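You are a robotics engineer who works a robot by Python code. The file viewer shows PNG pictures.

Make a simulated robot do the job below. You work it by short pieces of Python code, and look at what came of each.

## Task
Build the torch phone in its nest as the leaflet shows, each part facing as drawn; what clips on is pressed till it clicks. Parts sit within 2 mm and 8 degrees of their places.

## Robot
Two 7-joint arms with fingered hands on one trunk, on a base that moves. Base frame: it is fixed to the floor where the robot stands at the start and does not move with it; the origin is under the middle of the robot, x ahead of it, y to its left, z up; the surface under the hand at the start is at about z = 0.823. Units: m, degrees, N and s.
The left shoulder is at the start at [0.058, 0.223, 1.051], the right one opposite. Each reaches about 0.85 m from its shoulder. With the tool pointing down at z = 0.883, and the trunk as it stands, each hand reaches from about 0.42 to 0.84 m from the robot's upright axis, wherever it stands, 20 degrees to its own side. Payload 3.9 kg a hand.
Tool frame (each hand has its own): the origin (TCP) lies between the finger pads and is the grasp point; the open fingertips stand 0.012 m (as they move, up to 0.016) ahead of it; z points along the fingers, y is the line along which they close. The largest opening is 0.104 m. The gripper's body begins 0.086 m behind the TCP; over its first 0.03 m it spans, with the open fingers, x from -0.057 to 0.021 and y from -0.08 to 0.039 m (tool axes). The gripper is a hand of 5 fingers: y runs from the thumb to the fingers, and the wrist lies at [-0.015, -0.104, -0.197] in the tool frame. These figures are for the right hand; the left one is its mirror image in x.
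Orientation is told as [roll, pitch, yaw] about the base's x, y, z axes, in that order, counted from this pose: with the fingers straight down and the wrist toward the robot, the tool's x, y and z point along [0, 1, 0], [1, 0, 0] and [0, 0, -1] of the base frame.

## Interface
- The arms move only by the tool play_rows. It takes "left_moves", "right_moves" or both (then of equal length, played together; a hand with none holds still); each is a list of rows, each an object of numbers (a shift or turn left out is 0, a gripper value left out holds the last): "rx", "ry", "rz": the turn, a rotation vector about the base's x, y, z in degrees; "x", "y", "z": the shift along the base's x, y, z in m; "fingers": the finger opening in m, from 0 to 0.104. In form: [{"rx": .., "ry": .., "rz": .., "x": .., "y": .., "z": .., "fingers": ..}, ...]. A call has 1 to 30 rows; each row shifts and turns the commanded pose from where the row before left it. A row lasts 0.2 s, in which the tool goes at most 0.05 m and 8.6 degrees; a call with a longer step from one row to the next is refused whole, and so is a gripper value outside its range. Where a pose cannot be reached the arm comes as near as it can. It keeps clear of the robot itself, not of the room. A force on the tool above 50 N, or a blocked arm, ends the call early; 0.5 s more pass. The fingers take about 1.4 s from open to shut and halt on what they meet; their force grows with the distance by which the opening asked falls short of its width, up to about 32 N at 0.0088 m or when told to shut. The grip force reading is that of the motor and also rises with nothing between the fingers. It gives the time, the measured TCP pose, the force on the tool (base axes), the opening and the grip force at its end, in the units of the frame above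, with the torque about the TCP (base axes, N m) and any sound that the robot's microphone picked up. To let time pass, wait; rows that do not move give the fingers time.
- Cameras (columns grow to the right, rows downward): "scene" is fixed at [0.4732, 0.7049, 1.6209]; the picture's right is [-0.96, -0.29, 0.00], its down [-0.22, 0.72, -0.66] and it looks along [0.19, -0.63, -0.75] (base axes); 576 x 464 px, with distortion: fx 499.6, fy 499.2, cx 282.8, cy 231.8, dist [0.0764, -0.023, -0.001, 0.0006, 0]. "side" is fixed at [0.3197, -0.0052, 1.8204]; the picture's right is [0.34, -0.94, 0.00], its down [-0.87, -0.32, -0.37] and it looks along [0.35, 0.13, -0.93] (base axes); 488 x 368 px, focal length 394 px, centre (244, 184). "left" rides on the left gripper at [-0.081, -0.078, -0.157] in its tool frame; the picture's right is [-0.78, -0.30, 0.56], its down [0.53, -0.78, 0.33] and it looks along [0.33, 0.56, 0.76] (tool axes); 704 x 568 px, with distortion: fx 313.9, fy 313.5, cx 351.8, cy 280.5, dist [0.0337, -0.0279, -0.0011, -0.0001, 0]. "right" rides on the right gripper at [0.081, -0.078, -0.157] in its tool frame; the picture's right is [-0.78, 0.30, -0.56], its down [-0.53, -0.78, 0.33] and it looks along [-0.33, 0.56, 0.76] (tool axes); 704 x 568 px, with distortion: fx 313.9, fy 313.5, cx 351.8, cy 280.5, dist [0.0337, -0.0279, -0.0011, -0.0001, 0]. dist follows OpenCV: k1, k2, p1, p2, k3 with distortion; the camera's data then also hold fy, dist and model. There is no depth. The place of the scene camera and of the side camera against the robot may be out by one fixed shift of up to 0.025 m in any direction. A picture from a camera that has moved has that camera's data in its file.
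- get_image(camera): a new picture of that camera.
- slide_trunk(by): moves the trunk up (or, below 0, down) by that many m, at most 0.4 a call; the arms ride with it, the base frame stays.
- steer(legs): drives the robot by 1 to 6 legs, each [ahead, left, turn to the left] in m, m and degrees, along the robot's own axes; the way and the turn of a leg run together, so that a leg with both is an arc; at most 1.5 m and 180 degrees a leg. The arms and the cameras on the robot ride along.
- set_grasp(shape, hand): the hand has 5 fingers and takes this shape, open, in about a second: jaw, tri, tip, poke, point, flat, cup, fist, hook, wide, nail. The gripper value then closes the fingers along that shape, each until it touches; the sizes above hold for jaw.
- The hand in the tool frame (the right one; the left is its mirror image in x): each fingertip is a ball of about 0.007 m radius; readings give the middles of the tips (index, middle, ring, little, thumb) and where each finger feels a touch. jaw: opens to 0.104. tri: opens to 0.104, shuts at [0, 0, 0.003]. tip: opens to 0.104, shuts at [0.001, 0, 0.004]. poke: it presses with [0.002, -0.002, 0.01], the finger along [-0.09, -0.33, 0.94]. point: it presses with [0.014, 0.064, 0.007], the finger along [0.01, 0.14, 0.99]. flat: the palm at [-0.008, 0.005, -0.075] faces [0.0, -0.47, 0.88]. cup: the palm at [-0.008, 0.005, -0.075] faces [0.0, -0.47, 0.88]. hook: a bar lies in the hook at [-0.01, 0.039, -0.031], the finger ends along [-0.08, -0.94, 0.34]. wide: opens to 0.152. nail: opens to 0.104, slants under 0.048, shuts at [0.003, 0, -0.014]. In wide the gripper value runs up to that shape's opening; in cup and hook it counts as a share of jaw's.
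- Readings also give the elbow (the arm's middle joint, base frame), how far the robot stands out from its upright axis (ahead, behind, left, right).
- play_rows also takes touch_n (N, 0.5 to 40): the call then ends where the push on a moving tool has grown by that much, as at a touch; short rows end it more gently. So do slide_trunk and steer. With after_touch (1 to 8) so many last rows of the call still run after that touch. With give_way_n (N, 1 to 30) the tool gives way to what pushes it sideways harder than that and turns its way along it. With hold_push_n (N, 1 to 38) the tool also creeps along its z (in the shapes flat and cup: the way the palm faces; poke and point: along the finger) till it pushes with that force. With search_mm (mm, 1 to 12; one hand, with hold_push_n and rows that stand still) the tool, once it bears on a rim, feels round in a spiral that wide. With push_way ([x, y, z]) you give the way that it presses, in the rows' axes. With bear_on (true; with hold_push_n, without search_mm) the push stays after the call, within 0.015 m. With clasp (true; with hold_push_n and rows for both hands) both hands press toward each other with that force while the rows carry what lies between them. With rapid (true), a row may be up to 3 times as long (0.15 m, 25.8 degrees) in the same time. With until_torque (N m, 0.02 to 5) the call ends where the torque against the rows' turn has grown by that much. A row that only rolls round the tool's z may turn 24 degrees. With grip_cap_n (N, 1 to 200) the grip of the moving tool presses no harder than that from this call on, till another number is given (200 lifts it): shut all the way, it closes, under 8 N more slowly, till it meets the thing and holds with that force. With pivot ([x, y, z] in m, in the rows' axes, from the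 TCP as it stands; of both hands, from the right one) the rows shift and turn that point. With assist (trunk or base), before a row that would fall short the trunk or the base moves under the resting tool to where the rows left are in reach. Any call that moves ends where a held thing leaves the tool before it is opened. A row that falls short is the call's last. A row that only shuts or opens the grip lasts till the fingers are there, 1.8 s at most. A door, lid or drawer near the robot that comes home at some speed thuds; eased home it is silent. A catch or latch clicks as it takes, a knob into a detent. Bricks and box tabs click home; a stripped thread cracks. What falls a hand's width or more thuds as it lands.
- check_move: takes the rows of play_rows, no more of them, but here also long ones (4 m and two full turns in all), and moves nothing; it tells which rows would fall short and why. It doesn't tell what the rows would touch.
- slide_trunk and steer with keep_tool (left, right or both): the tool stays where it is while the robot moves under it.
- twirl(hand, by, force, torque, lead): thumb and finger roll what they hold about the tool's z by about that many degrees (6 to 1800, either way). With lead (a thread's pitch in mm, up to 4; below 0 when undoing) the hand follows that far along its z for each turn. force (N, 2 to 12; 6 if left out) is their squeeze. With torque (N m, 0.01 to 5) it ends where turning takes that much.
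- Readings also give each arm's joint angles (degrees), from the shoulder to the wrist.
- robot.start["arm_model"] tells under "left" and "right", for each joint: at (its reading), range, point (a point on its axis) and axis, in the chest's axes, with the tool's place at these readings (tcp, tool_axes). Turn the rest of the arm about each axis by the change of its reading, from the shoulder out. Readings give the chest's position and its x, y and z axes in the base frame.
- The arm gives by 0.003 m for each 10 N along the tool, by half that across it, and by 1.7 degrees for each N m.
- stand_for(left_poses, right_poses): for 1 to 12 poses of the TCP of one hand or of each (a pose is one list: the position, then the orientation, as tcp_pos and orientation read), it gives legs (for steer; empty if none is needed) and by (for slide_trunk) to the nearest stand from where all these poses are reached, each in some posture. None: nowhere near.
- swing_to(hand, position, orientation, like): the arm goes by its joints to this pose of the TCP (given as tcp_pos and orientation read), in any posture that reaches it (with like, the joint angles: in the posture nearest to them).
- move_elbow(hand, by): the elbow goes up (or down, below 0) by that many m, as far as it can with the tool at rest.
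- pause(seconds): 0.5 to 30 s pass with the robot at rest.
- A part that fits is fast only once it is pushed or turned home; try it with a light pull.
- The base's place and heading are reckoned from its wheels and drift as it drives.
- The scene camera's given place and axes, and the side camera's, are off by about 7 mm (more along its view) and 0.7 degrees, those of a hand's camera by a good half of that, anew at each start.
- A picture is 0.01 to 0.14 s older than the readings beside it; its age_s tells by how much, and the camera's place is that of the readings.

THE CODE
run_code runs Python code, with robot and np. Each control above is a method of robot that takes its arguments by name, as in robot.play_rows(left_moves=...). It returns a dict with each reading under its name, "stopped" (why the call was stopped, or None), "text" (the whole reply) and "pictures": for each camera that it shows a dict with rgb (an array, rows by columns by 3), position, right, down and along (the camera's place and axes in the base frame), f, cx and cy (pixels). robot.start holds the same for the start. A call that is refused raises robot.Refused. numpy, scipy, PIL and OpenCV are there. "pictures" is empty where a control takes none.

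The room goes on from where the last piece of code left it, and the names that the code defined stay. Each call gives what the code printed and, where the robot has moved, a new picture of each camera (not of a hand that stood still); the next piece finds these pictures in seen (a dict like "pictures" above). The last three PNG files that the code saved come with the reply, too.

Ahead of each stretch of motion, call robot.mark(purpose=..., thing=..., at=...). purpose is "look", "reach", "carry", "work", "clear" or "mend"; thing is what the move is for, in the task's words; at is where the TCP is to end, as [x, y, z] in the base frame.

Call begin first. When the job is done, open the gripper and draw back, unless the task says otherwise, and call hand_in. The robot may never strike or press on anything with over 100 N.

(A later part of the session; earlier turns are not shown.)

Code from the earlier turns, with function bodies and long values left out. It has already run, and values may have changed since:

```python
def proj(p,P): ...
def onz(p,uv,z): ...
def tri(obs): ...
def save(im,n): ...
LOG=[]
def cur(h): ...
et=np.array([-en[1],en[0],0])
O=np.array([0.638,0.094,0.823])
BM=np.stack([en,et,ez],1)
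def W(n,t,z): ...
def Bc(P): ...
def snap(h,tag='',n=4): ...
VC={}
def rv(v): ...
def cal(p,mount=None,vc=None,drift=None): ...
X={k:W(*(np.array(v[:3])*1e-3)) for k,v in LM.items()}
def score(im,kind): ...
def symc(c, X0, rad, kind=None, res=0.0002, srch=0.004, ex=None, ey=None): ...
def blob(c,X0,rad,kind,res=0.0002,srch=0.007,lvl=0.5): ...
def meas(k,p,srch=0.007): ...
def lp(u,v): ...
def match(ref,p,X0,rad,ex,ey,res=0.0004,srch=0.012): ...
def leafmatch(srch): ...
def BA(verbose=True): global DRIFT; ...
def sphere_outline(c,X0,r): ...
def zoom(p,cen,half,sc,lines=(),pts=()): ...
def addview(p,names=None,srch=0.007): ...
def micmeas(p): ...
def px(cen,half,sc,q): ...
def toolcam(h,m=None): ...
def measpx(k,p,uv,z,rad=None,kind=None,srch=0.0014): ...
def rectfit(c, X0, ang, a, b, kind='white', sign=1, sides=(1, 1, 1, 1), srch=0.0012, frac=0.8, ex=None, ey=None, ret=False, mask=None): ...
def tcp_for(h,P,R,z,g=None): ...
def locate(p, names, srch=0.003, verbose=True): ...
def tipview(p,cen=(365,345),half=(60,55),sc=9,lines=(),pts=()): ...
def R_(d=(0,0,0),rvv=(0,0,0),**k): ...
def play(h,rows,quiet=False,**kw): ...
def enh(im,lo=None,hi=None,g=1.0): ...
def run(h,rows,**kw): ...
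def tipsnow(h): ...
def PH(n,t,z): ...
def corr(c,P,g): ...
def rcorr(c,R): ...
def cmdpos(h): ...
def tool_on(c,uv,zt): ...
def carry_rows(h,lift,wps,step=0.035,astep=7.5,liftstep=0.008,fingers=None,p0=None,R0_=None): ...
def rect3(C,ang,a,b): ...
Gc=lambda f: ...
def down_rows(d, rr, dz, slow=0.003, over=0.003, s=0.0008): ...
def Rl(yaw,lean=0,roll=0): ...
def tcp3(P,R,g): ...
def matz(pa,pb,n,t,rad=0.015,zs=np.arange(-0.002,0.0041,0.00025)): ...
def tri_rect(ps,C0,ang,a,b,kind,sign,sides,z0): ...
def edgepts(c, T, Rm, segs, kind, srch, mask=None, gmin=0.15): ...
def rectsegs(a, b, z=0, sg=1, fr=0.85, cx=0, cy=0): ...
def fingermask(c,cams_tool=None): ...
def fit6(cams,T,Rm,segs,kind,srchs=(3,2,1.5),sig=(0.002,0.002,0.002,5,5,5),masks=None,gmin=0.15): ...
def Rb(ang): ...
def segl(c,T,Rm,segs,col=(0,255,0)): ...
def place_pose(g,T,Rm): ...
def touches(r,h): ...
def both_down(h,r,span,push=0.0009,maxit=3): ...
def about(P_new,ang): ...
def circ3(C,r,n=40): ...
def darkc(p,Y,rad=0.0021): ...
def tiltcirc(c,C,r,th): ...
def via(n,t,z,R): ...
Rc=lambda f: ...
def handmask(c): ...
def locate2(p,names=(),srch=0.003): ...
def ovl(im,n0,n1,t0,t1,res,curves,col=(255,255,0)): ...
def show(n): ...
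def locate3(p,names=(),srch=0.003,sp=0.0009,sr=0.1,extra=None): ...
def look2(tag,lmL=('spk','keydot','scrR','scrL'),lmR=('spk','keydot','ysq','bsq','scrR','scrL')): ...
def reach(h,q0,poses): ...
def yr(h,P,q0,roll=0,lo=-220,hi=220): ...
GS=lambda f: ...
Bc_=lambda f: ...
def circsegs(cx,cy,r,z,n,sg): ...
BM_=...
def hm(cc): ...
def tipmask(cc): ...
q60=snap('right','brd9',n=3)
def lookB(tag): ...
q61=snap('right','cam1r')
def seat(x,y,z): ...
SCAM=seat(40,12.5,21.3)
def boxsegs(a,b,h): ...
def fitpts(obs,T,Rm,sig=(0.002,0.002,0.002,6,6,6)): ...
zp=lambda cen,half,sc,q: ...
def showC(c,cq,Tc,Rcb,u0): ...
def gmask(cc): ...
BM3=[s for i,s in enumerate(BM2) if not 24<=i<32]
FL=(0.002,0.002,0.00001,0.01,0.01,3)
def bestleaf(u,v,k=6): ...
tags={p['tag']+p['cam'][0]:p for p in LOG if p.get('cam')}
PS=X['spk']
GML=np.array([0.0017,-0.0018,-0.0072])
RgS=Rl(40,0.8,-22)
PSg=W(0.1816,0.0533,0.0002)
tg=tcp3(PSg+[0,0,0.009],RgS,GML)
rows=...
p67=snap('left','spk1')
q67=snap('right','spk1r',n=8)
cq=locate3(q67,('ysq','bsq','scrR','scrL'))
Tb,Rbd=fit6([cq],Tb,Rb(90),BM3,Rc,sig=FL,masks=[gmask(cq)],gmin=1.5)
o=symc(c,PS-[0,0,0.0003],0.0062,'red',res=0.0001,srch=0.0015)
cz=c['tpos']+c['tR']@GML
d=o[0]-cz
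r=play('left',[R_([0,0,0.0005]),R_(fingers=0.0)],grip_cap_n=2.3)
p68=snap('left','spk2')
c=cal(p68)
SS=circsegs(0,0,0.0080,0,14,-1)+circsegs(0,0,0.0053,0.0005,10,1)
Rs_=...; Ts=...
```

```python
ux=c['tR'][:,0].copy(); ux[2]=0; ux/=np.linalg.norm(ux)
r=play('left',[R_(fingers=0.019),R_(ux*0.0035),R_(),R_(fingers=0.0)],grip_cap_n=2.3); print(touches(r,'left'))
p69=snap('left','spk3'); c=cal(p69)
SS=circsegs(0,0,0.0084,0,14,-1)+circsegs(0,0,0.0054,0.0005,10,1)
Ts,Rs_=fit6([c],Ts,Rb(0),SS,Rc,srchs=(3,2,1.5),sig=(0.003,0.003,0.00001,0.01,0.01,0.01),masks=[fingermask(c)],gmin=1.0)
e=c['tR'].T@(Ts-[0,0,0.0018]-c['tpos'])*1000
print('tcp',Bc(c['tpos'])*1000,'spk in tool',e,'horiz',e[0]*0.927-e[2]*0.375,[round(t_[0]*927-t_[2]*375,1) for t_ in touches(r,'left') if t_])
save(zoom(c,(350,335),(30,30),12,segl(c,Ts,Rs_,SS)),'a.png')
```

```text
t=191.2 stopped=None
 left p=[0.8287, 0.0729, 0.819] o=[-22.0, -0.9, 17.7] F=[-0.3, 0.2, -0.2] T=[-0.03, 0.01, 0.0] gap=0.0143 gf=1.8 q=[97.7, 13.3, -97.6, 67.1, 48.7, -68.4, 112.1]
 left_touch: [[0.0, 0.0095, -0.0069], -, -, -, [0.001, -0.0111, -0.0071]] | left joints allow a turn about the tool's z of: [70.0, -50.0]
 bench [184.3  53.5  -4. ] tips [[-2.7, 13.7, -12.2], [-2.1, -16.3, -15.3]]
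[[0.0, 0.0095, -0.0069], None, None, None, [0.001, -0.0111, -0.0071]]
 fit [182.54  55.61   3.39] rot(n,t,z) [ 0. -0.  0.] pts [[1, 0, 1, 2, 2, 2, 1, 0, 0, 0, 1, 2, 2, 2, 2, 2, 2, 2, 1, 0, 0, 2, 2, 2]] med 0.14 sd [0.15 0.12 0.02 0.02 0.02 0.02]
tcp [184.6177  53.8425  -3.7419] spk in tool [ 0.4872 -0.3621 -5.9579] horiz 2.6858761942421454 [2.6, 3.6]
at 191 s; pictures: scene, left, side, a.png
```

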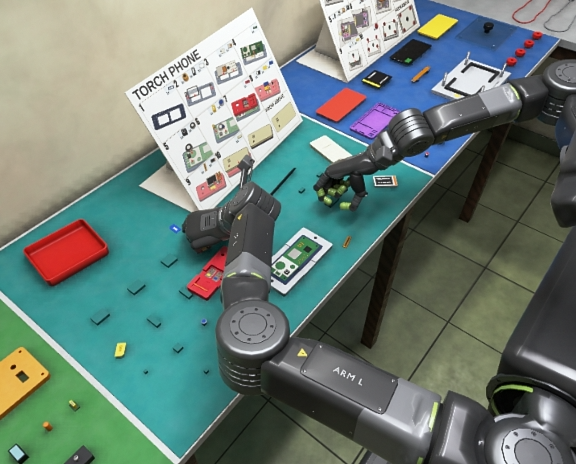

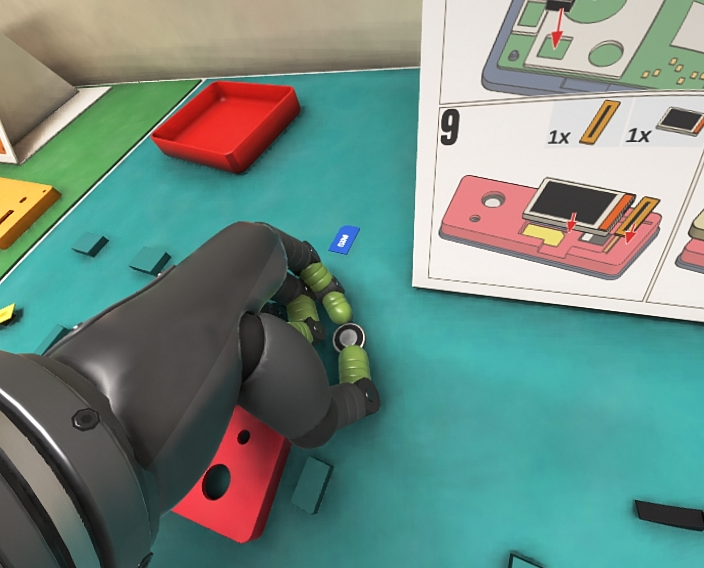

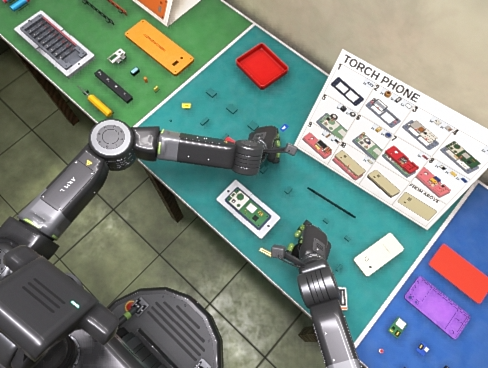

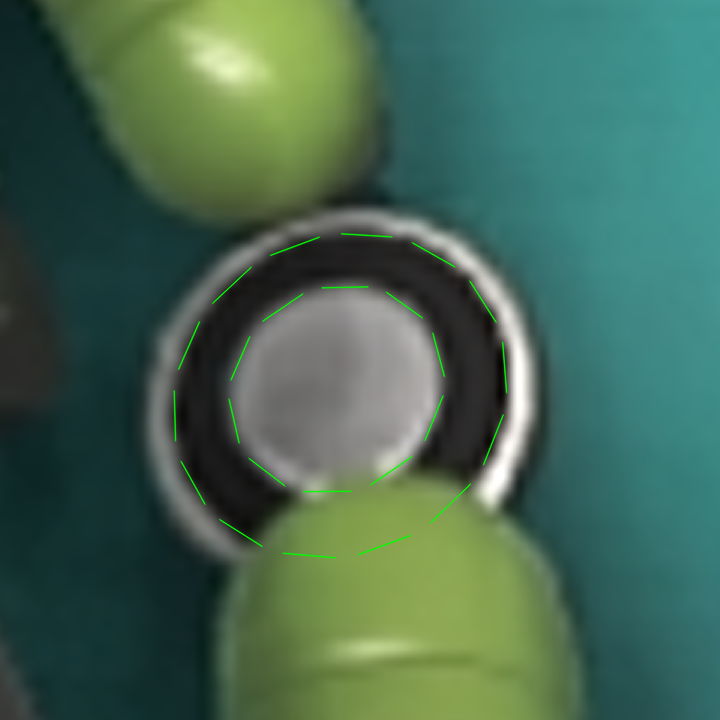

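```python
X['spk_old']=X.pop('spk'); LMR=('ysq','bsq','scrR','scrL')
VC[p69['id']]=np.array([0,0,-0.0007,0,0,0]); c=cal(p69)
Ts,Rs_=fit6([c],Ts,Rb(0),SS,Rc,srchs=(3,2,1.5),sig=(0.003,0.003,0.00001,0.01,0.01,0.01),masks=[fingermask(c)],gmin=1.0)
gS=(c['tR'].T@(Ts-c['tpos']),c['tR'].T@Rb(0))
SSP=Tb+Rbd@np.array([0.035,-0.0085,0.0032]); print(Bc(SSP)*1000)
tp,tR=place_pose(gS,SSP+[0,0,0.0042],Rb(0))
robot.mark(purpose='carry',thing='speaker',at=(tp-[0,0,0.0042]).tolist())
rows=carry_rows('left',0.016,[(c['tpos']+(tp-c['tpos'])*0.15*np.array([1,1,0])+[0,0,0.024],tR),(tp+(c['tpos']-tp)*0.1*np.array([1,1,0])+[0,0,0.004],tR),(tp,tR)],p0=c['tpos'],R0_=c['tR'],step=0.035)
r=run('left',rows); print(touches(r,'left'))
p70=snap('left','spk4',n=4); c=locate3(p70,['scrR','scrL']); q70=snap('right','spk4r',n=6); cq=locate3(q70,LMR)
Tb,Rbd=fit6([c,cq],Tb,Rbd,BM3,Rc,sig=(0.002,0.002,0.002,3,3,3),masks=[gmask(c),gmask(cq)],gmin=1.5)
Tn=c['tpos']+c['tR']@gS[0]; Rn=c['tR']@gS[1]; print(Bc(Tn)*1000)
Ts,Rs_=fit6([c,cq],Tn,Rn,SS,Rc,srchs=(2,1.5,1.2),sig=(0.002,0.002,0.002,5,5,0.01),masks=[gmask(c),gmask(cq)],gmin=1.0)
print('seat',Bc(Tb+Rbd@np.array([0.035,-0.0085,0.0016]))*1000)
save(np.hstack([enh(zoom(c,(350,335),(40,40),11,segl(c,Ts,Rs_,SS)+segl(c,Tb,Rbd,BM_,(255,0,0))),g=0.7),enh(zoom(cq,proj(cq,Ts),(25,25),17.6,segl(cq,Ts,Rs_,SS)+segl(cq,Tb,Rbd,BM_,(255,0,0))),g=0.7)]),'a.png')
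```

```text
fit [182.32  55.3    3.39] rot(n,t,z) [ 0. -0. -0.] pts [[1, 0, 1, 2, 2, 2, 1, 0, 0, 0, 2, 2, 2, 2, 2, 2, 2, 2, 1, 0, 0, 2, 2, 2]] med 0.13 sd [0.14 0.12 0.02 0.02 0.02 0.02]
[ 3.6248 34.7529 18.5978]
t=193.4 stopped=None
 left p=[0.6551, 0.1227, 0.84] o=[-22.2, -1.0, 17.5] F=[-0.6, 0.3, -0.2] T=[0.0, -0.03, 0.01] gap=0.014 gf=2.0 q=[100.7, 22.5, -97.6, 111.2, 46.0, -92.9, 137.1]
 left_touch: [[0.0004, 0.0088, -0.0068], -, -, -, [0.0008, -0.0109, -0.0076]] | left joints allow a turn about the tool's z of: [360.0, -60.0]
 bench [ 4.8 33.1 17. ] tips [[-2.7, 13.7, -12.2], [-2.1, -16.3, -15.3]]
[[0.0004, 0.0088, -0.0068], None, None, None, [0.0008, -0.0109, -0.0076]]
locate3 ['scrR'] 279 [ 0.51  0.04 -0.18  0.    0.    0.1 ] sd [0.07 0.05 0.16] lm res [-0.  0.] tcp [ 6.11 33.71 17.48]
locate3 ['ysq', 'bsq', 'scrR', 'scrL'] 252 [ 0.61 -0.04  0.52  0.1   0.16 -0.04] sd [0.09 0.07 0.24] lm res [ 0.   0.1  0.3 -0.1  0.4  0.3  0.2  0.1] tcp [  -0.59 -146.95   36.17]
 fit [-4.98 -0.02 15.09] rot(n,t,z) [-0.5  0.3 89.5] pts [[18, 0, 33, 25, 2, 0, 0, 0, 0, 0, 4, 3, 3, 1, 0, 0, 0, 0, 0, 2, 0, 0, 0, 0, 19, 26, 20, 25], [4, 3, 36, 20, 0, 0, 0, 0, 0, 4, 3, 2, 2, 1, 0, 0, 0, 0, 0, 2, 2, 2, 0, 0, 16, 19, 16, 18]] med 0.16 sd [0.07 0.07 0.17 0.35 0.51 0.16]
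[ 3.7892 35.1657 25.3005]
 fit [ 3.98 35.23 24.91] rot(n,t,z) [ 0.8 -1.4 -0. ] pts [[1, 0, 1, 2, 2, 2, 0, 0, 0, 0, 1, 2, 2, 2, 2, 2, 2, 2, 0, 0, 0, 1, 2, 2], [2, 2, 2, 1, 0, 0, 0, 0, 0, 0, 1, 2, 2, 2, 2, 2, 1, 0, 0, 0, 0, 1, 2, 2]] med 0.16 sd [0.23 0.34 0.63 1.78 4.09 0.02]
seat [ 3.8026 34.9156 16.5952]
at 193 s; pictures: scene, left, side, a.png
```

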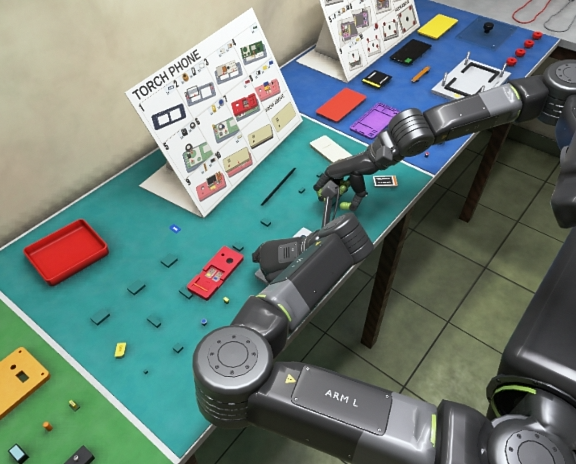

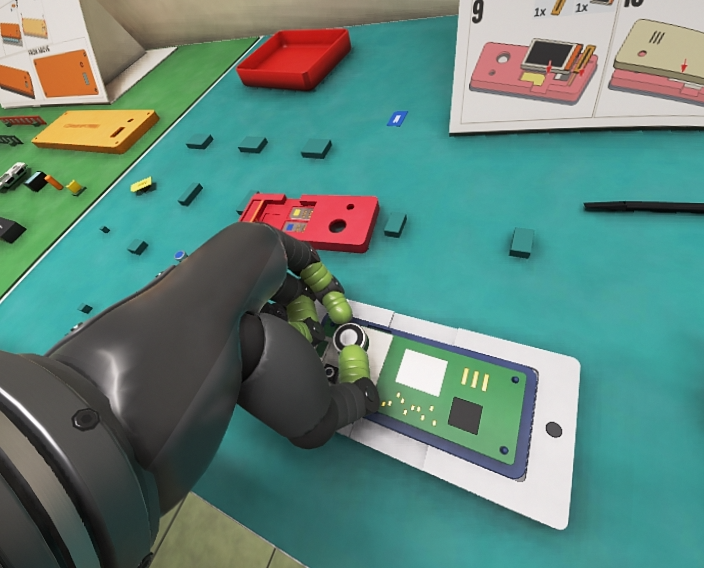

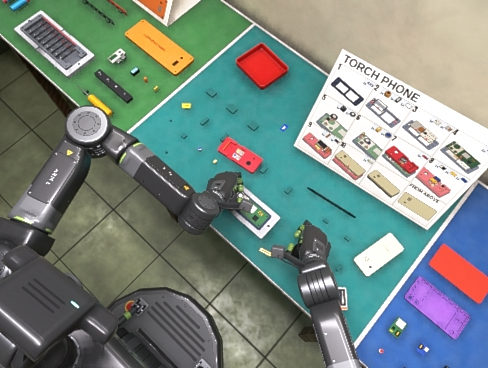

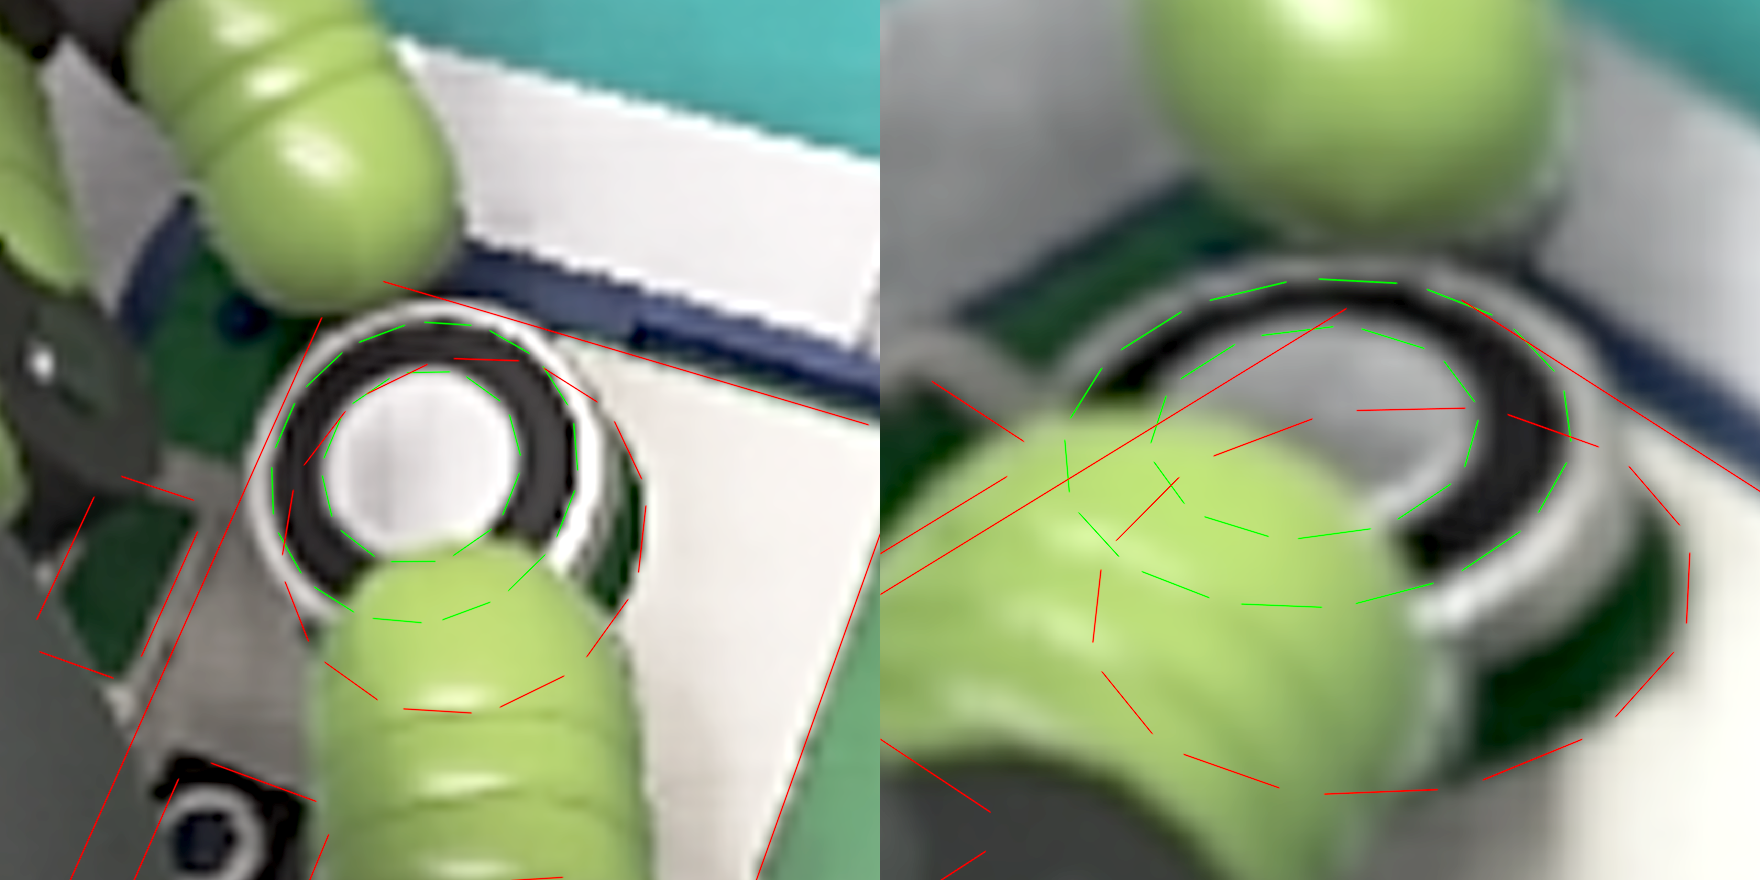

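```python
def lookS(tag,SEG,g,sx,sy,cen=(350,335),sig=(0.002,0.002,0.002,4,4,0.01),kind=Rc,fit=True):
    global Tb,Rbd
    p=snap('left',tag,n=4); c=locate3(p,['scrR','scrL']); q=snap('right',tag+'r',n=6); cq=locate3(q,LMR)
    Tb,Rbd=fit6([c,cq],Tb,Rbd,BM3,Rc,sig=(0.002,0.002,0.0005,0.3,0.3,3),masks=[gmask(c),gmask(cq)],gmin=1.5)
    Tn=c['tpos']+c['tR']@g[0]; Rn=c['tR']@g[1]; print('rigid',(Bc(Tn)*1000).round(2))
    T,R=(fit6([c,cq],Tn,Rn,SEG,kind,srchs=(2,1.5,1.2),sig=sig,masks=[gmask(c),gmask(cq)],gmin=1.0) if fit else (Tn,Rn))
    S_=Tb+Rbd@np.array([sx,sy,1.6])*1e-3; print('seat',(Bc(S_)*1000).round(2))
    save(np.hstack([enh(zoom(c,cen,(32,32),13.75,segl(c,T,R,SEG)+segl(c,Tb,Rbd,BM_,(255,0,0))),g=0.7),enh(zoom(cq,proj(cq,T),(20,20),22,segl(cq,T,R,SEG)+segl(cq,Tb,Rbd,BM_,(255,0,0))),g=0.7)]),'a.png')
    return c,cq,T,R,S_
d=BM@np.array([-0.0002,-0.0003,-0.0042])
r=play('left',[R_(d*[1,1,0.65]),R_(d*[0,0,0.35])]); print(touches(r,'left'))
c,cq,Ts,Rs_,S_=lookS('spk5',SS,gS,35,-8.5)
```

```text
t=194.0 stopped=None
 left p=[0.6555, 0.1221, 0.8339] o=[-22.2, -0.9, 17.6] F=[-0.3, -1.0, 0.9] T=[-0.04, 0.02, 0.02] gap=0.014 gf=2.5 q=[100.1, 22.4, -97.9, 110.9, 45.4, -92.7, 137.2]
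 left_touch: [[-0.0001, 0.0087, -0.0072], -, -, -, [0.0007, -0.0118, -0.0071]] | left joints allow a turn about the tool's z of: [360.0, -60.0]
 bench [ 5.4 32.7 10.9] tips [[-2.7, 13.7, -12.2], [-2.1, -16.3, -15.3]]
[[-0.0001, 0.0087, -0.0072], None, None, None, [0.0007, -0.0118, -0.0071]]
locate3 ['scrR'] 286 [-0.12  0.51  0.61  0.03 -0.01 -0.  ] sd [0.06 0.05 0.16] lm res [0.  0.1] tcp [ 5.97 32.91 11.65]
locate3 ['ysq', 'bsq', 'scrR'] 218 [ 0.82  0.01  0.09 -0.03 -0.01 -0.  ] sd [0.09 0.07 0.25] lm res [-0.   0.   0.1 -0.1  0.4  0.3] tcp [  -0.49 -146.79   35.59]
 fit [-4.72 -0.04 14.64] rot(n,t,z) [-0.3  0.3 89.5] pts [[17, 0, 35, 22, 2, 2, 1, 0, 0, 0, 4, 3, 1, 2, 1, 4, 0, 0, 0, 0, 0, 0, 0, 0, 20, 26, 21, 25], [8, 0, 31, 19, 0, 0, 0, 0, 0, 2, 3, 2, 2, 3, 4, 2, 0, 0, 0, 0, 1, 0, 0, 0, 16, 19, 16, 18]] med 0.14 sd [0.07 0.07 0.17 0.23 0.47 0.15]
rigid [ 3.67 34.37 19.48]
 fit [ 3.92 34.42 19.01] rot(n,t,z) [ 2.  -3.6 -0.1] pts [[1, 1, 2, 2, 2, 1, 0, 0, 0, 0, 1, 2, 2, 2, 2, 2, 2, 2, 0, 0, 0, 1, 2, 2], [1, 0, 1, 1, 0, 0, 0, 0, 0, 0, 2, 2, 2, 2, 2, 2, 1, 0, 0, 0, 0, 1, 2, 2]] med 0.1 sd [0.27 0.37 0.7  2.31 4.41 0.02]
seat [ 4.06 34.89 16.11]
at 194 s; pictures: scene, left, side, a.png
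```

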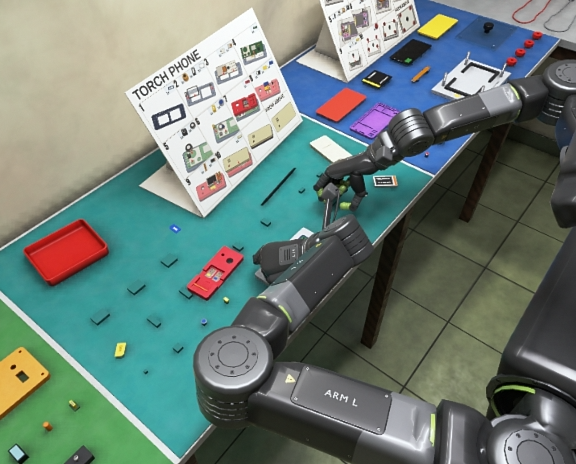

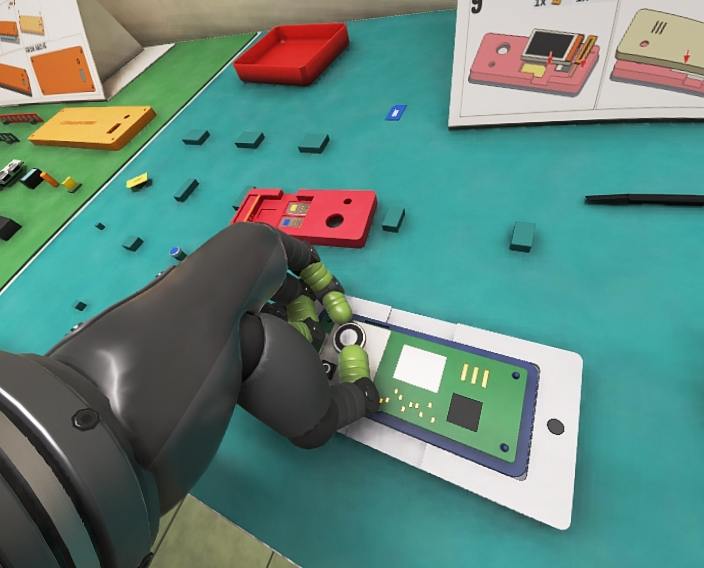

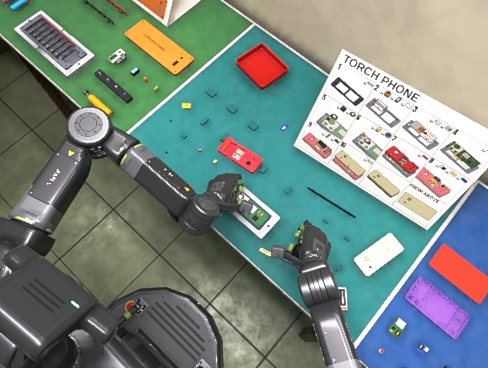

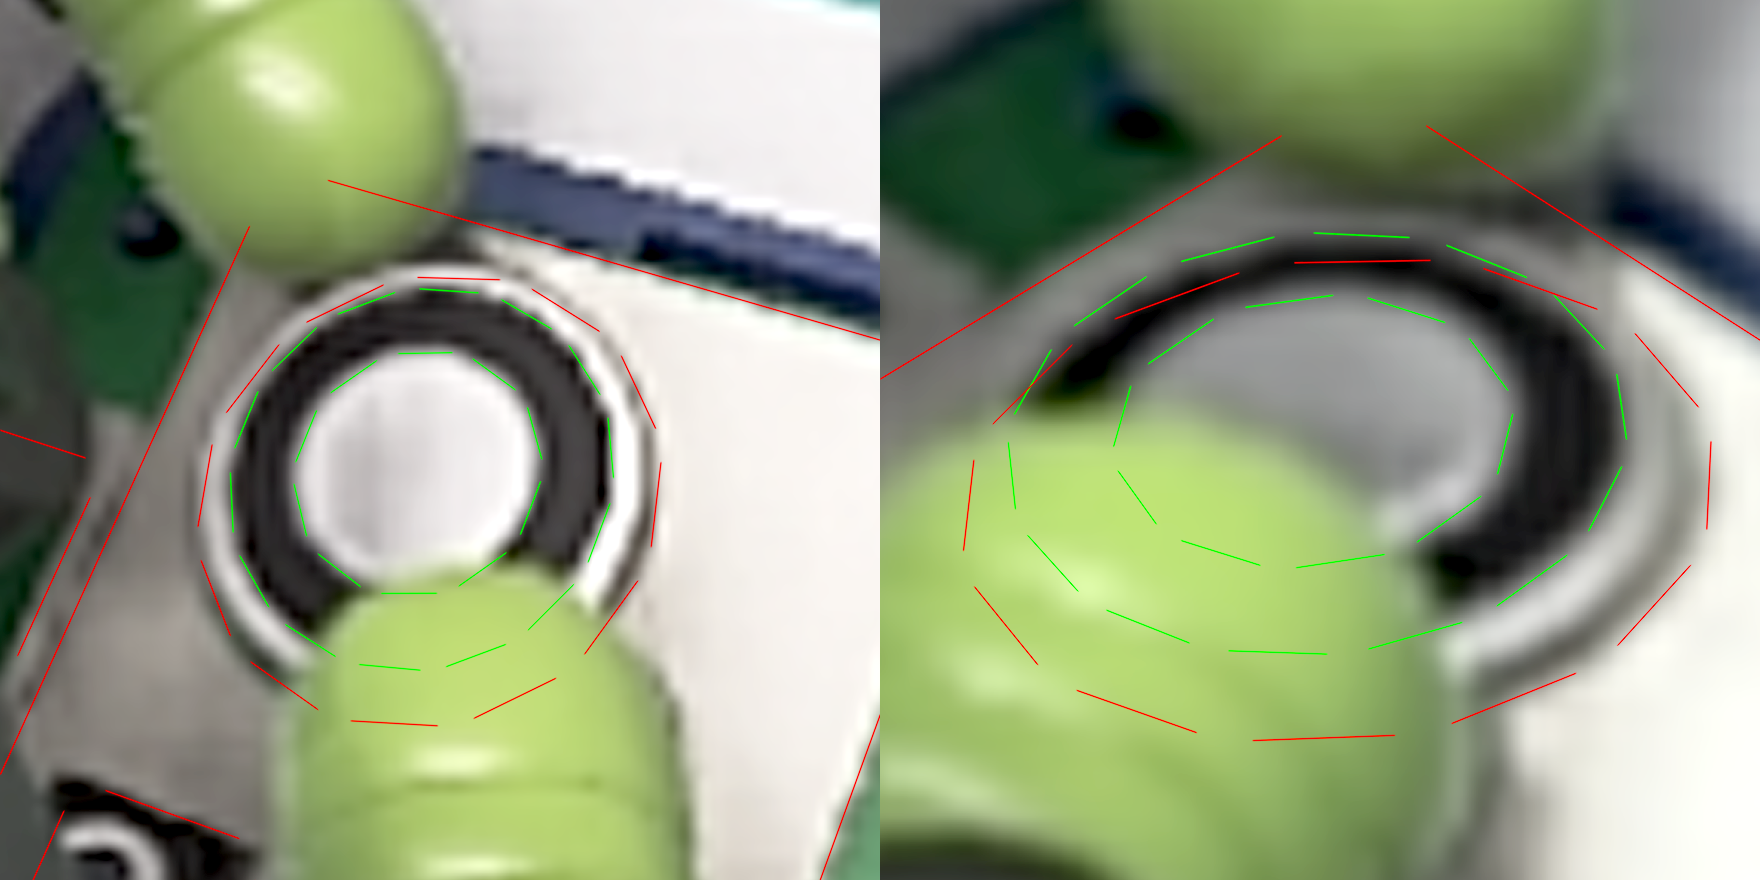

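```python
r=play('left',[R_(et*0.0004+[0,0,-0.0003])]+[R_([0,0,-0.0005])]*4,touch_n=2.0); print(touches(r,'left'))
r=play('left',[R_(fingers=0.019)]); print(touches(r,'left'))
c,cq,Ts,Rs_,S_=lookS('spk6',SS,gS,35,-8.5)
```

```text
t=195.8 stopped=stopped in row 5 (left hand): the force on the tool changed by as much as was asked; the commanded pose now lies on the row's line, as far along as the tool got
 left p=[0.6551, 0.1225, 0.8332] o=[-22.1, -0.8, 17.6] F=[0.6, 0.9, 0.8] T=[0.0, -0.01, -0.02] gap=0.0132 gf=2.1 q=[100.0, 22.6, -97.8, 111.1, 45.4, -92.7, 137.1]
 left_touch: [[-0.0009, 0.0085, -0.007], -, -, -, [-0.0018, -0.0119, -0.0065]] | left joints allow a turn about the tool's z of: [360.0, -60.0] | stopped in row 5 (left hand): the force on the tool changed by as much as was asked; the commanded pose now lies on the row's line, as far along as the tool got
 bench [ 4.9 32.9 10.2] tips [[-2.2, 13.3, -13.6], [-2.8, -14.2, -15.0]]
[[-0.0009, 0.0085, -0.007], None, None, None, [-0.0018, -0.0119, -0.0065]]
t=196.9 stopped=None
 left p=[0.655, 0.1221, 0.8333] o=[-22.1, -0.8, 17.6] F=[0.1, 1.1, 0.7] T=[0.04, -0.01, 0.04] gap=0.0191 gf=0.1 q=[100.0, 22.6, -97.8, 111.1, 45.3, -92.7, 137.2]
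 left_touch: [-, -, -, -, [0.002, -0.021, -0.008]] | left joints allow a turn about the tool's z of: [360.0, -60.0]
 bench [ 5.  32.5 10.3] tips [[-2.6, 16.5, -13.1], [-3.1, -17.7, -15.5]]
[None, None, None, None, [0.002, -0.021, -0.008]]
locate3 ['scrR'] 290 [ 0.68  0.46  0.31  0.04 -0.01  0.  ] sd [0.06 0.05 0.16] lm res [-0.   0.1] tcp [ 5.54 34.03 11.35]
locate3 ['ysq', 'bsq', 'scrR'] 217 [ 0.81 -0.02  0.19 -0.    0.03 -0.01] sd [0.09 0.07 0.25] lm res [ 0.   0.1  0.1 -0.1  0.4  0.3] tcp [  -0.43 -146.86   35.64]
 fit [-5.44 -1.28 14.69] rot(n,t,z) [-0.4  0.3 89.7] pts [[23, 0, 35, 26, 4, 3, 0, 0, 0, 1, 4, 3, 2, 4, 4, 4, 0, 0, 0, 0, 0, 0, 0, 0, 20, 27, 21, 25], [12, 0, 32, 23, 0, 0, 0, 0, 0, 3, 3, 2, 2, 3, 4, 3, 0, 0, 0, 0, 1, 0, 0, 0, 16, 19, 16, 18]] med 0.16 sd [0.07 0.07 0.17 0.24 0.45 0.14]
rigid [ 3.25 35.49 19.18]
 fit [ 4.91 36.81 15.2 ] rot(n,t,z) [-1.7  0.9 -0.1] pts [[2, 0, 2, 2, 2, 1, 0, 0, 0, 0, 2, 0, 1, 2, 1, 0, 0, 2, 0, 0, 0, 0, 0, 2], [2, 2, 2, 1, 0, 0, 0, 0, 0, 0, 0, 1, 1, 2, 2, 2, 1, 0, 0, 0, 0, 0, 1, 2]] med 0.19 sd [0.3  0.44 0.79 2.48 4.54 0.02]
seat [ 3.2  33.68 16.18]
at 197 s; pictures: scene, left, side, a.png
```

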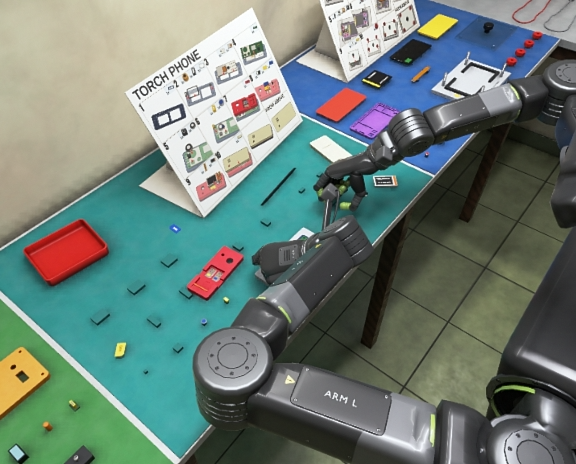

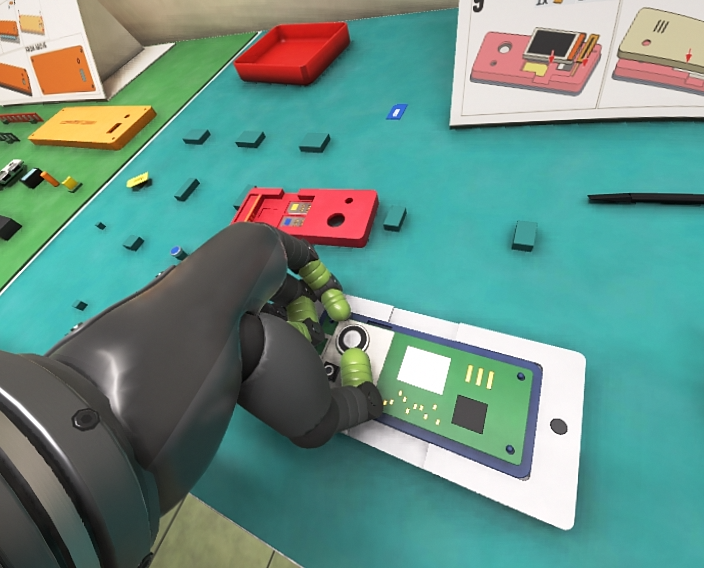

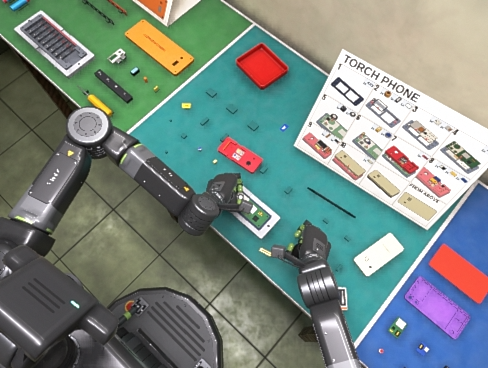

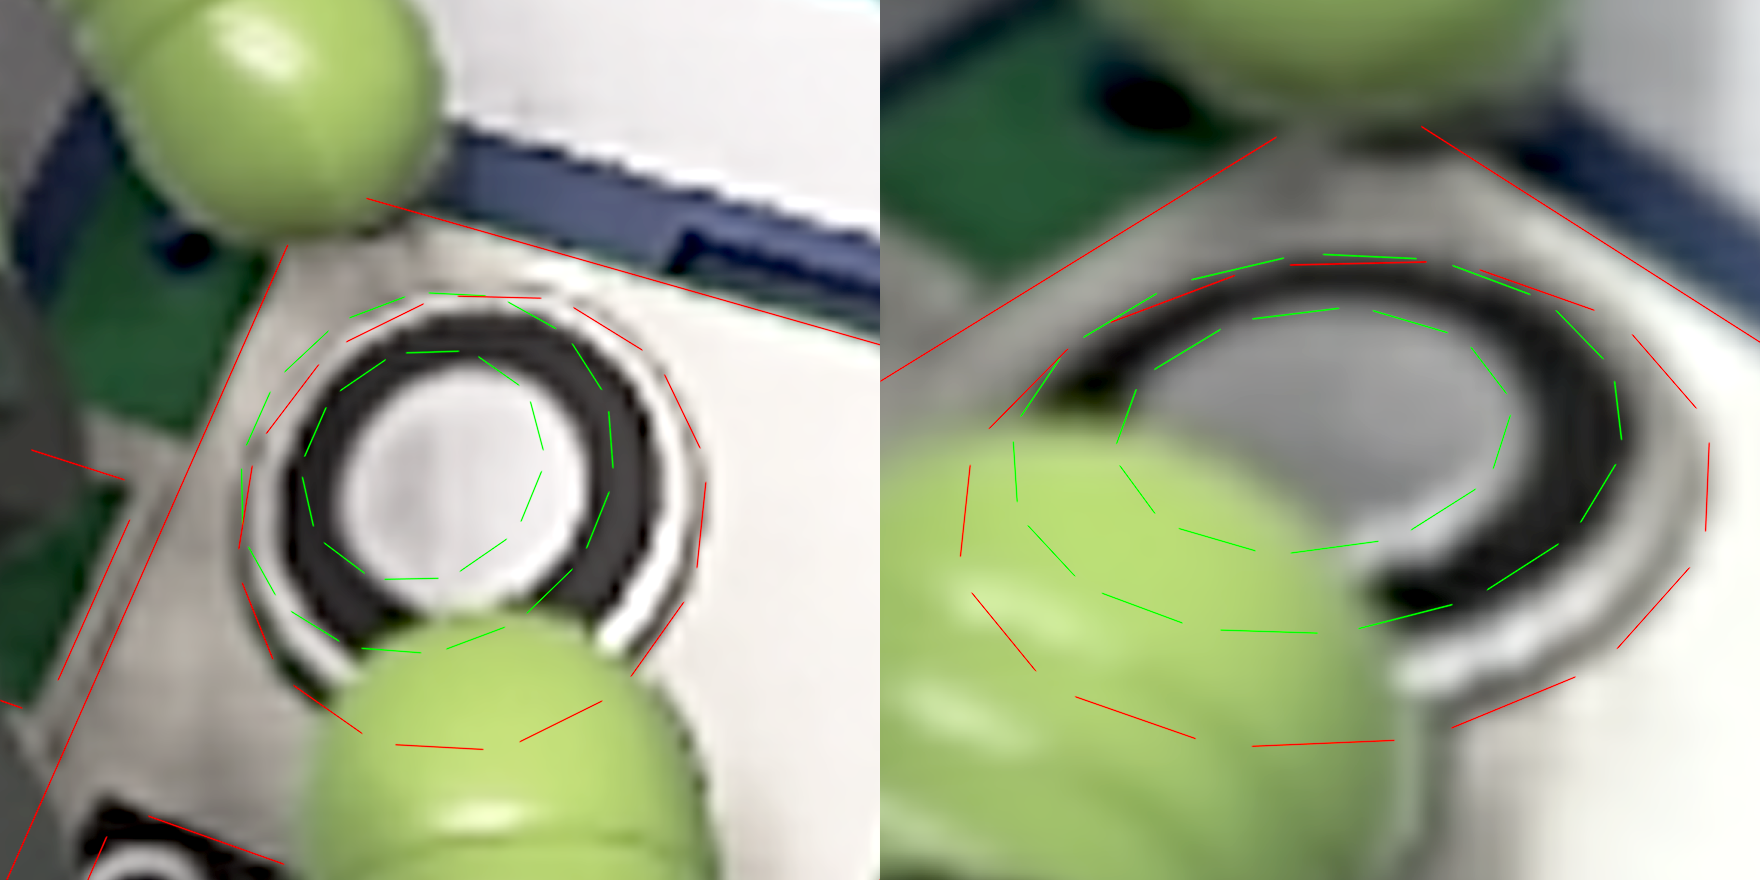

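```python
Ts,Rs_=fit6([c,cq],S_+[0,0,0.0017],Rb(0),SS,Rc,srchs=(2,1.5,1.2),sig=(0.002,0.002,0.002,5,5,0.01),masks=[gmask(c),gmask(cq)],gmin=1.0)
save(np.hstack([enh(zoom(c,(350,338),(32,32),13.75,segl(c,Ts,Rs_,SS)+segl(c,Tb,Rbd,BM_,(255,0,0))),g=0.7),enh(zoom(cq,proj(cq,Ts),(20,20),22,segl(cq,Ts,Rs_,SS)+segl(cq,Tb,Rbd,BM_,(255,0,0))),g=0.7)]),'a.png')
# LED and motor positions
ob=[]
for p in (q60,tags['brd13r'],LOG[6],q61,LOG[55]):
    cc=cal(p); o=symc(cc,onz(cc,proj(cc,W(0.0357,0.1592,0.0112)),O[2]+0.0112),0.003,'blue',res=0.0001,srch=0.002)
    f=rectfit(cc,o[0],0,0.005,0.003,lambda f:f[...,2]*0.5+f[...,0]*0.5,1,srch=0.0012)
    print(p['tag'],(Bc(o[0])*1000).round(2),f['b'],f['ang'],f['size']); ob.append((cc,proj(cc,f['C'])))
Y_,res_=tri(ob); print(Bc(Y_)*1000,res_)
```

```text
fit [ 3.47 33.33 18.31] rot(n,t,z) [ 0.5 -1.8 -0. ] pts [[2, 2, 2, 2, 2, 1, 0, 0, 0, 0, 2, 2, 2, 2, 2, 2, 2, 2, 0, 0, 0, 2, 2, 2], [2, 2, 2, 1, 0, 0, 0, 0, 0, 1, 2, 2, 2, 2, 2, 2, 1, 0, 0, 0, 0, 1, 2, 2]] med 0.1 sd [0.19 0.25 0.44 1.4  3.03 0.02]
brd9 [ 36.11 159.89  11.2 ] [ 35.88 159.45  11.2 ] 1.07 [10.27  6.19]
brd13 [ 36.06 159.92  11.2 ] [ 35.87 159.35  11.2 ] 0.53 [10.27  6.07]
premic [ 35.69 158.45  11.2 ] [ 35.58 158.72  11.2 ] 0.97 [9.95 6.06]
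cam1r [ 36.23 161.2   11.2 ] [ 36.06 160.22  11.2 ] -0.19 [10.13  6.56]
mic7 [ 36.07 158.38  11.2 ] [ 35.89 158.64  11.2 ] -0.71 [10.38  6.09]
[ 35.4731 158.9793  11.8534] [array([ 0., -0.]), array([-0.2, -0.1]), array([-0.1, -0.2]), array([-0. ,  0.3]), array([-0.1, -0. ])]
at 197 s; pictures: a.png
```

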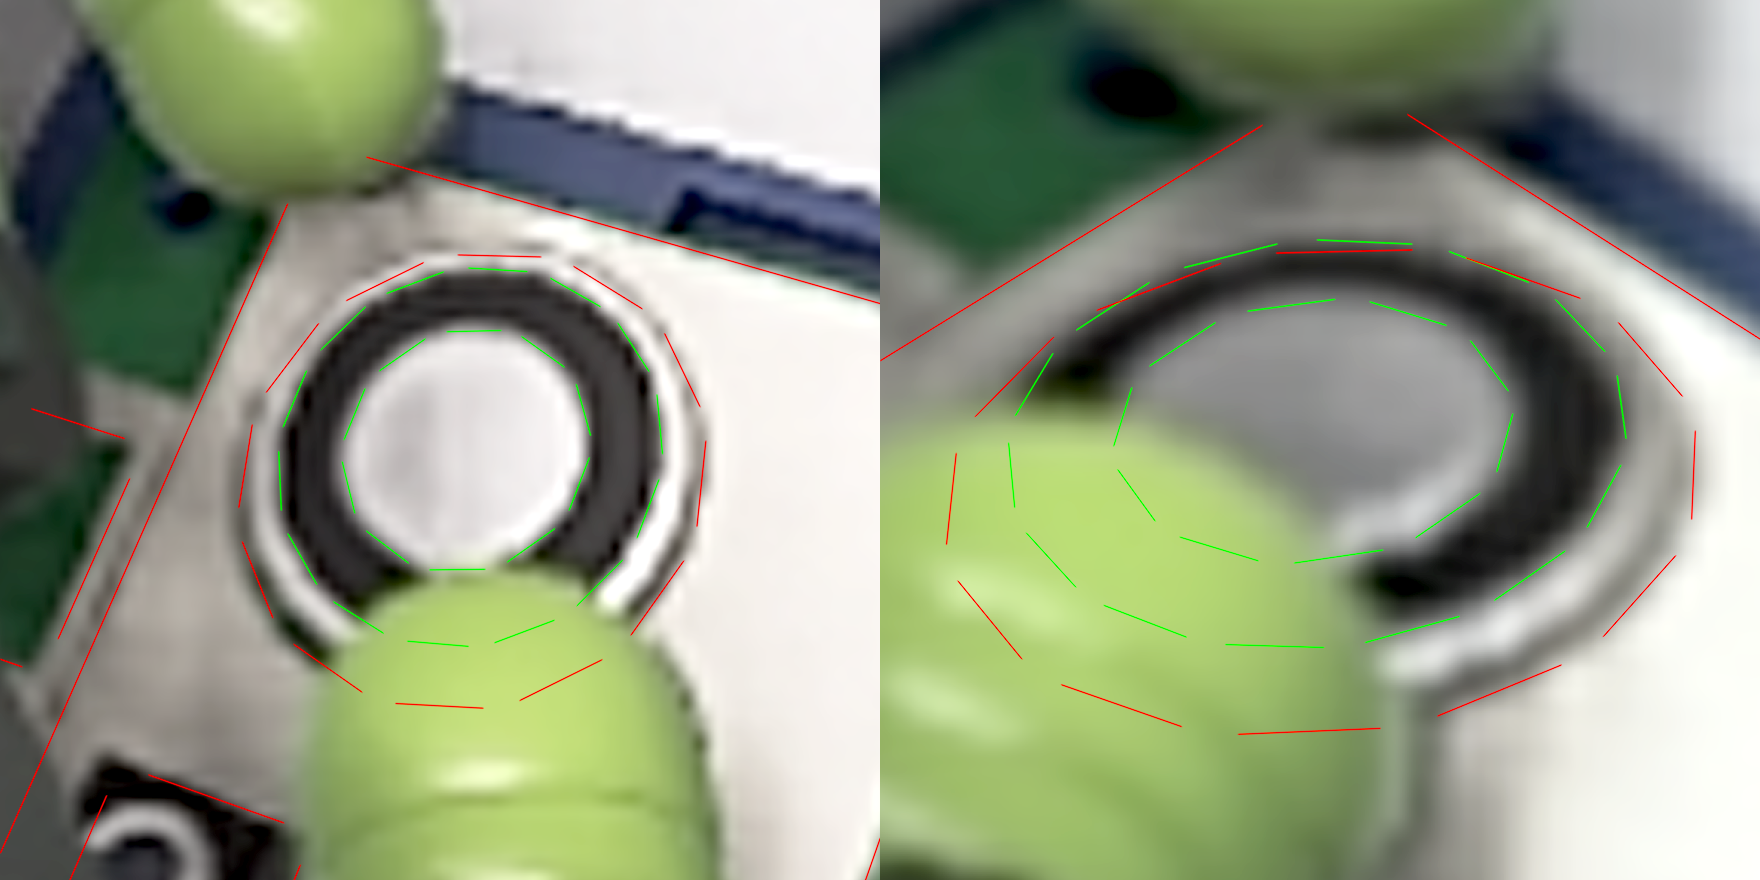

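```python
robot.mark(purpose='work',thing='speaker',at=(cur('left')[0]+[0,0,0.002]).tolist())
uy=c['tR'][:,1].copy(); uy[2]=0; uy/=np.linalg.norm(uy)
r=play('left',[R_([0,0,0.003]),R_(uy*0.002+[0,0,0.002],fingers=0.003),R_(uy*0.002,fingers=0.003),R_(fingers=0.003)],quiet=True)
r=play('left',[R_([0,0,-0.0012])]*6,touch_n=5); print(touches(r,'left'))
```

```text
t=200.0 stopped=stopped in row 6 (left hand): the force on the tool changed by as much as was asked; the commanded pose now lies on the row's line, as far along as the tool got
 left p=[0.6596, 0.1246, 0.8367] o=[-22.1, -0.8, 17.6] F=[0.8, -0.4, 2.4] T=[0.01, 0.02, 0.0] gap=0.0039 gf=0.1 q=[99.9, 22.9, -97.3, 110.6, 45.4, -92.5, 136.2]
 left_touch: [-, -, -, -, [0.0021, -0.0083, -0.0078]] | left joints allow a turn about the tool's z of: [360.0, -60.0] | stopped in row 6 (left hand): the force on the tool changed by as much as was asked; the commanded pose now lies on the row's line, as far along as the tool got
 bench [ 8.2 36.5 13.7] tips [[-4.2, 9.4, -14.3], [-1.9, -9.8, -15.2]]
[None, None, None, None, [0.0021, -0.0083, -0.0078]]
at 200 s; pictures: scene, left, side
```

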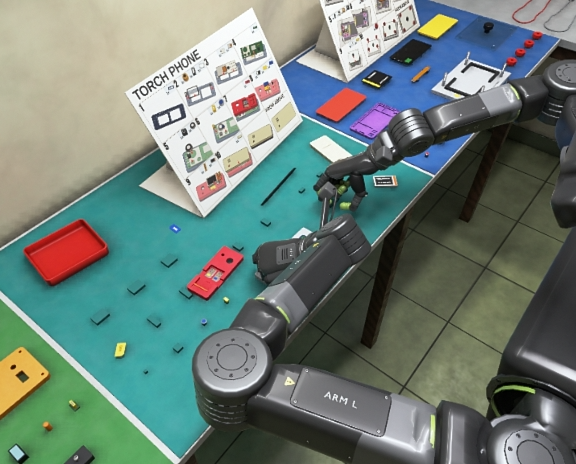

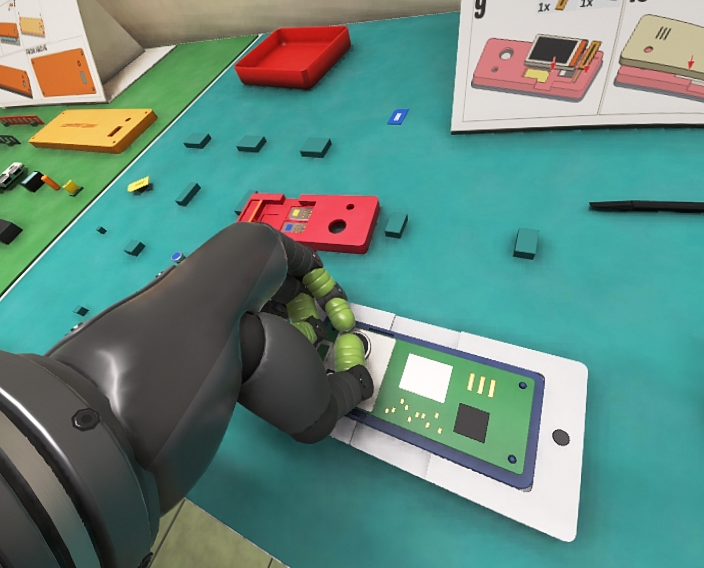

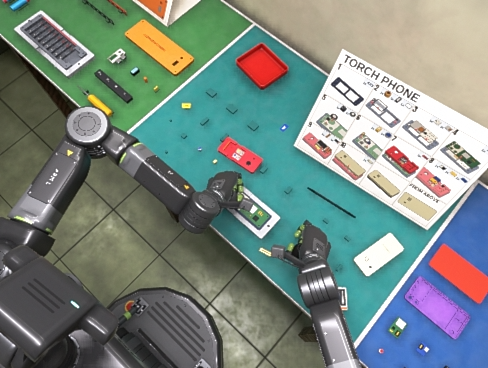

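```python
GSL=np.array([0.0015,-0.0020,-0.0075])
PLED=W(0.0355,0.1590,0.0118); RgL=Rl(0.4,0.8,-22)
tg=tcp3(PLED+[0,0,0.005],RgL,GSL)
rows=carry_rows('left',0.010,[(tcp3(W(0.02,0.09,0.038),Rl(20,0.8,-22),GSL),Rl(20,0.8,-22)),(tcp3(W(0.034,0.15,0.03),RgL,GSL),RgL),(tg,RgL)],fingers=0.013,astep=7.0,step=0.035)
robot.mark(purpose='reach',thing='LED',at=tcp3(PLED-[0,0,0.002],RgL,GSL).tolist())
r=run('left',rows)
p71=snap('left','led1'); c=locate3(p71,['scrR','scrL']); q71=snap('right','led1r',n=8); cq=locate3(q71,LMR)
print('corner at',Bc(c['tpos']+c['tR']@GSL)*1000, rcorr(c,RgL))
Tb,Rbd=fit6([c,cq],Tb,Rbd,BM3,Rc,sig=(0.002,0.002,0.002,3,3,3),masks=[gmask(c),gmask(cq)],gmin=1.5)
Ts,Rs_=fit6([c,cq],Tb+Rbd@np.array([0.035,-0.0085,0.0033]),Rb(0),SS,Rc,srchs=(2,1.5,1.2),sig=(0.002,0.002,0.002,5,5,0.01),masks=[gmask(c),gmask(cq)],gmin=1.0)
print('speaker on board',(Ts-Tb)@Rbd*1000)
LB=boxsegs(0.005,0.003,0.0056)
save(np.hstack([zoom(c,(350,340),(40,40),11,segl(c,PLED,Rb(0.4),LB)),enh(zoom(c,proj(c,Ts),(55,55),8),g=0.8)]),'a.png')
```

```text
t=203.6 stopped=None
 left p=[0.7304, 0.2216, 0.8333] o=[-21.7, -0.8, -22.0] F=[-0.2, 0.6, 0.5] T=[-0.01, -0.01, -0.02] gap=0.0128 gf=0.0 q=[100.2, 52.6, -98.5, 107.3, 61.0, -46.4, 74.4]
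 left joints allow a turn about the tool's z of: [20.0, -140.0]
 bench [ 36.5 153.2  10.3] tips [[-3.0, 13.1, -14.2], [-2.5, -15.8, -14.6]]
locate3 ['scrL'] 264 [ 0.48  0.04 -0.35 -0.   -0.01 -0.01] sd [0.06 0.08 0.21] lm res [-0.6  0.2] tcp [ 37.65 153.95  10.43]
locate3 ['ysq', 'bsq', 'scrR', 'scrL'] 316 [ 0.69  0.08  0.12  0.1   0.17 -0.01] sd [0.09 0.06 0.23] lm res [ 0.1  0.   0.2 -0.   0.3  0.3  0.2  0.4] tcp [  -0.4  -146.16   36.04]
corner at [ 35.5189 158.1062  16.8127] [-0.1861  0.1052 -0.161 ]
 fit [-4.9  -1.36 15.31] rot(n,t,z) [ 0.1 -0.2 90.1] pts [[53, 43, 54, 37, 5, 6, 5, 4, 2, 5, 5, 5, 4, 4, 4, 4, 5, 4, 3, 4, 5, 4, 3, 4, 25, 18, 15, 25], [20, 28, 36, 26, 3, 2, 3, 3, 4, 4, 3, 2, 2, 3, 4, 4, 2, 2, 3, 3, 2, 2, 3, 3, 16, 19, 16, 18]] med 0.16 sd [0.05 0.04 0.06 0.11 0.19 0.09]
 fit [ 3.61 33.2  19.22] rot(n,t,z) [ 0.8 -0.4 -0. ] pts [[3, 2, 3, 3, 4, 4, 3, 3, 3, 3, 3, 4, 4, 3, 2, 2, 3, 3, 3, 2, 2, 3, 3, 3], [2, 2, 2, 2, 2, 2, 2, 2, 3, 2, 2, 2, 2, 2, 2, 2, 2, 2, 2, 2, 2, 2, 2, 2]] med 0.14 sd [0.08 0.07 0.09 0.79 1.15 0.02]
speaker on board [34.5637 -8.5751  3.781 ]
at 204 s; pictures: scene, left, side, a.png
```

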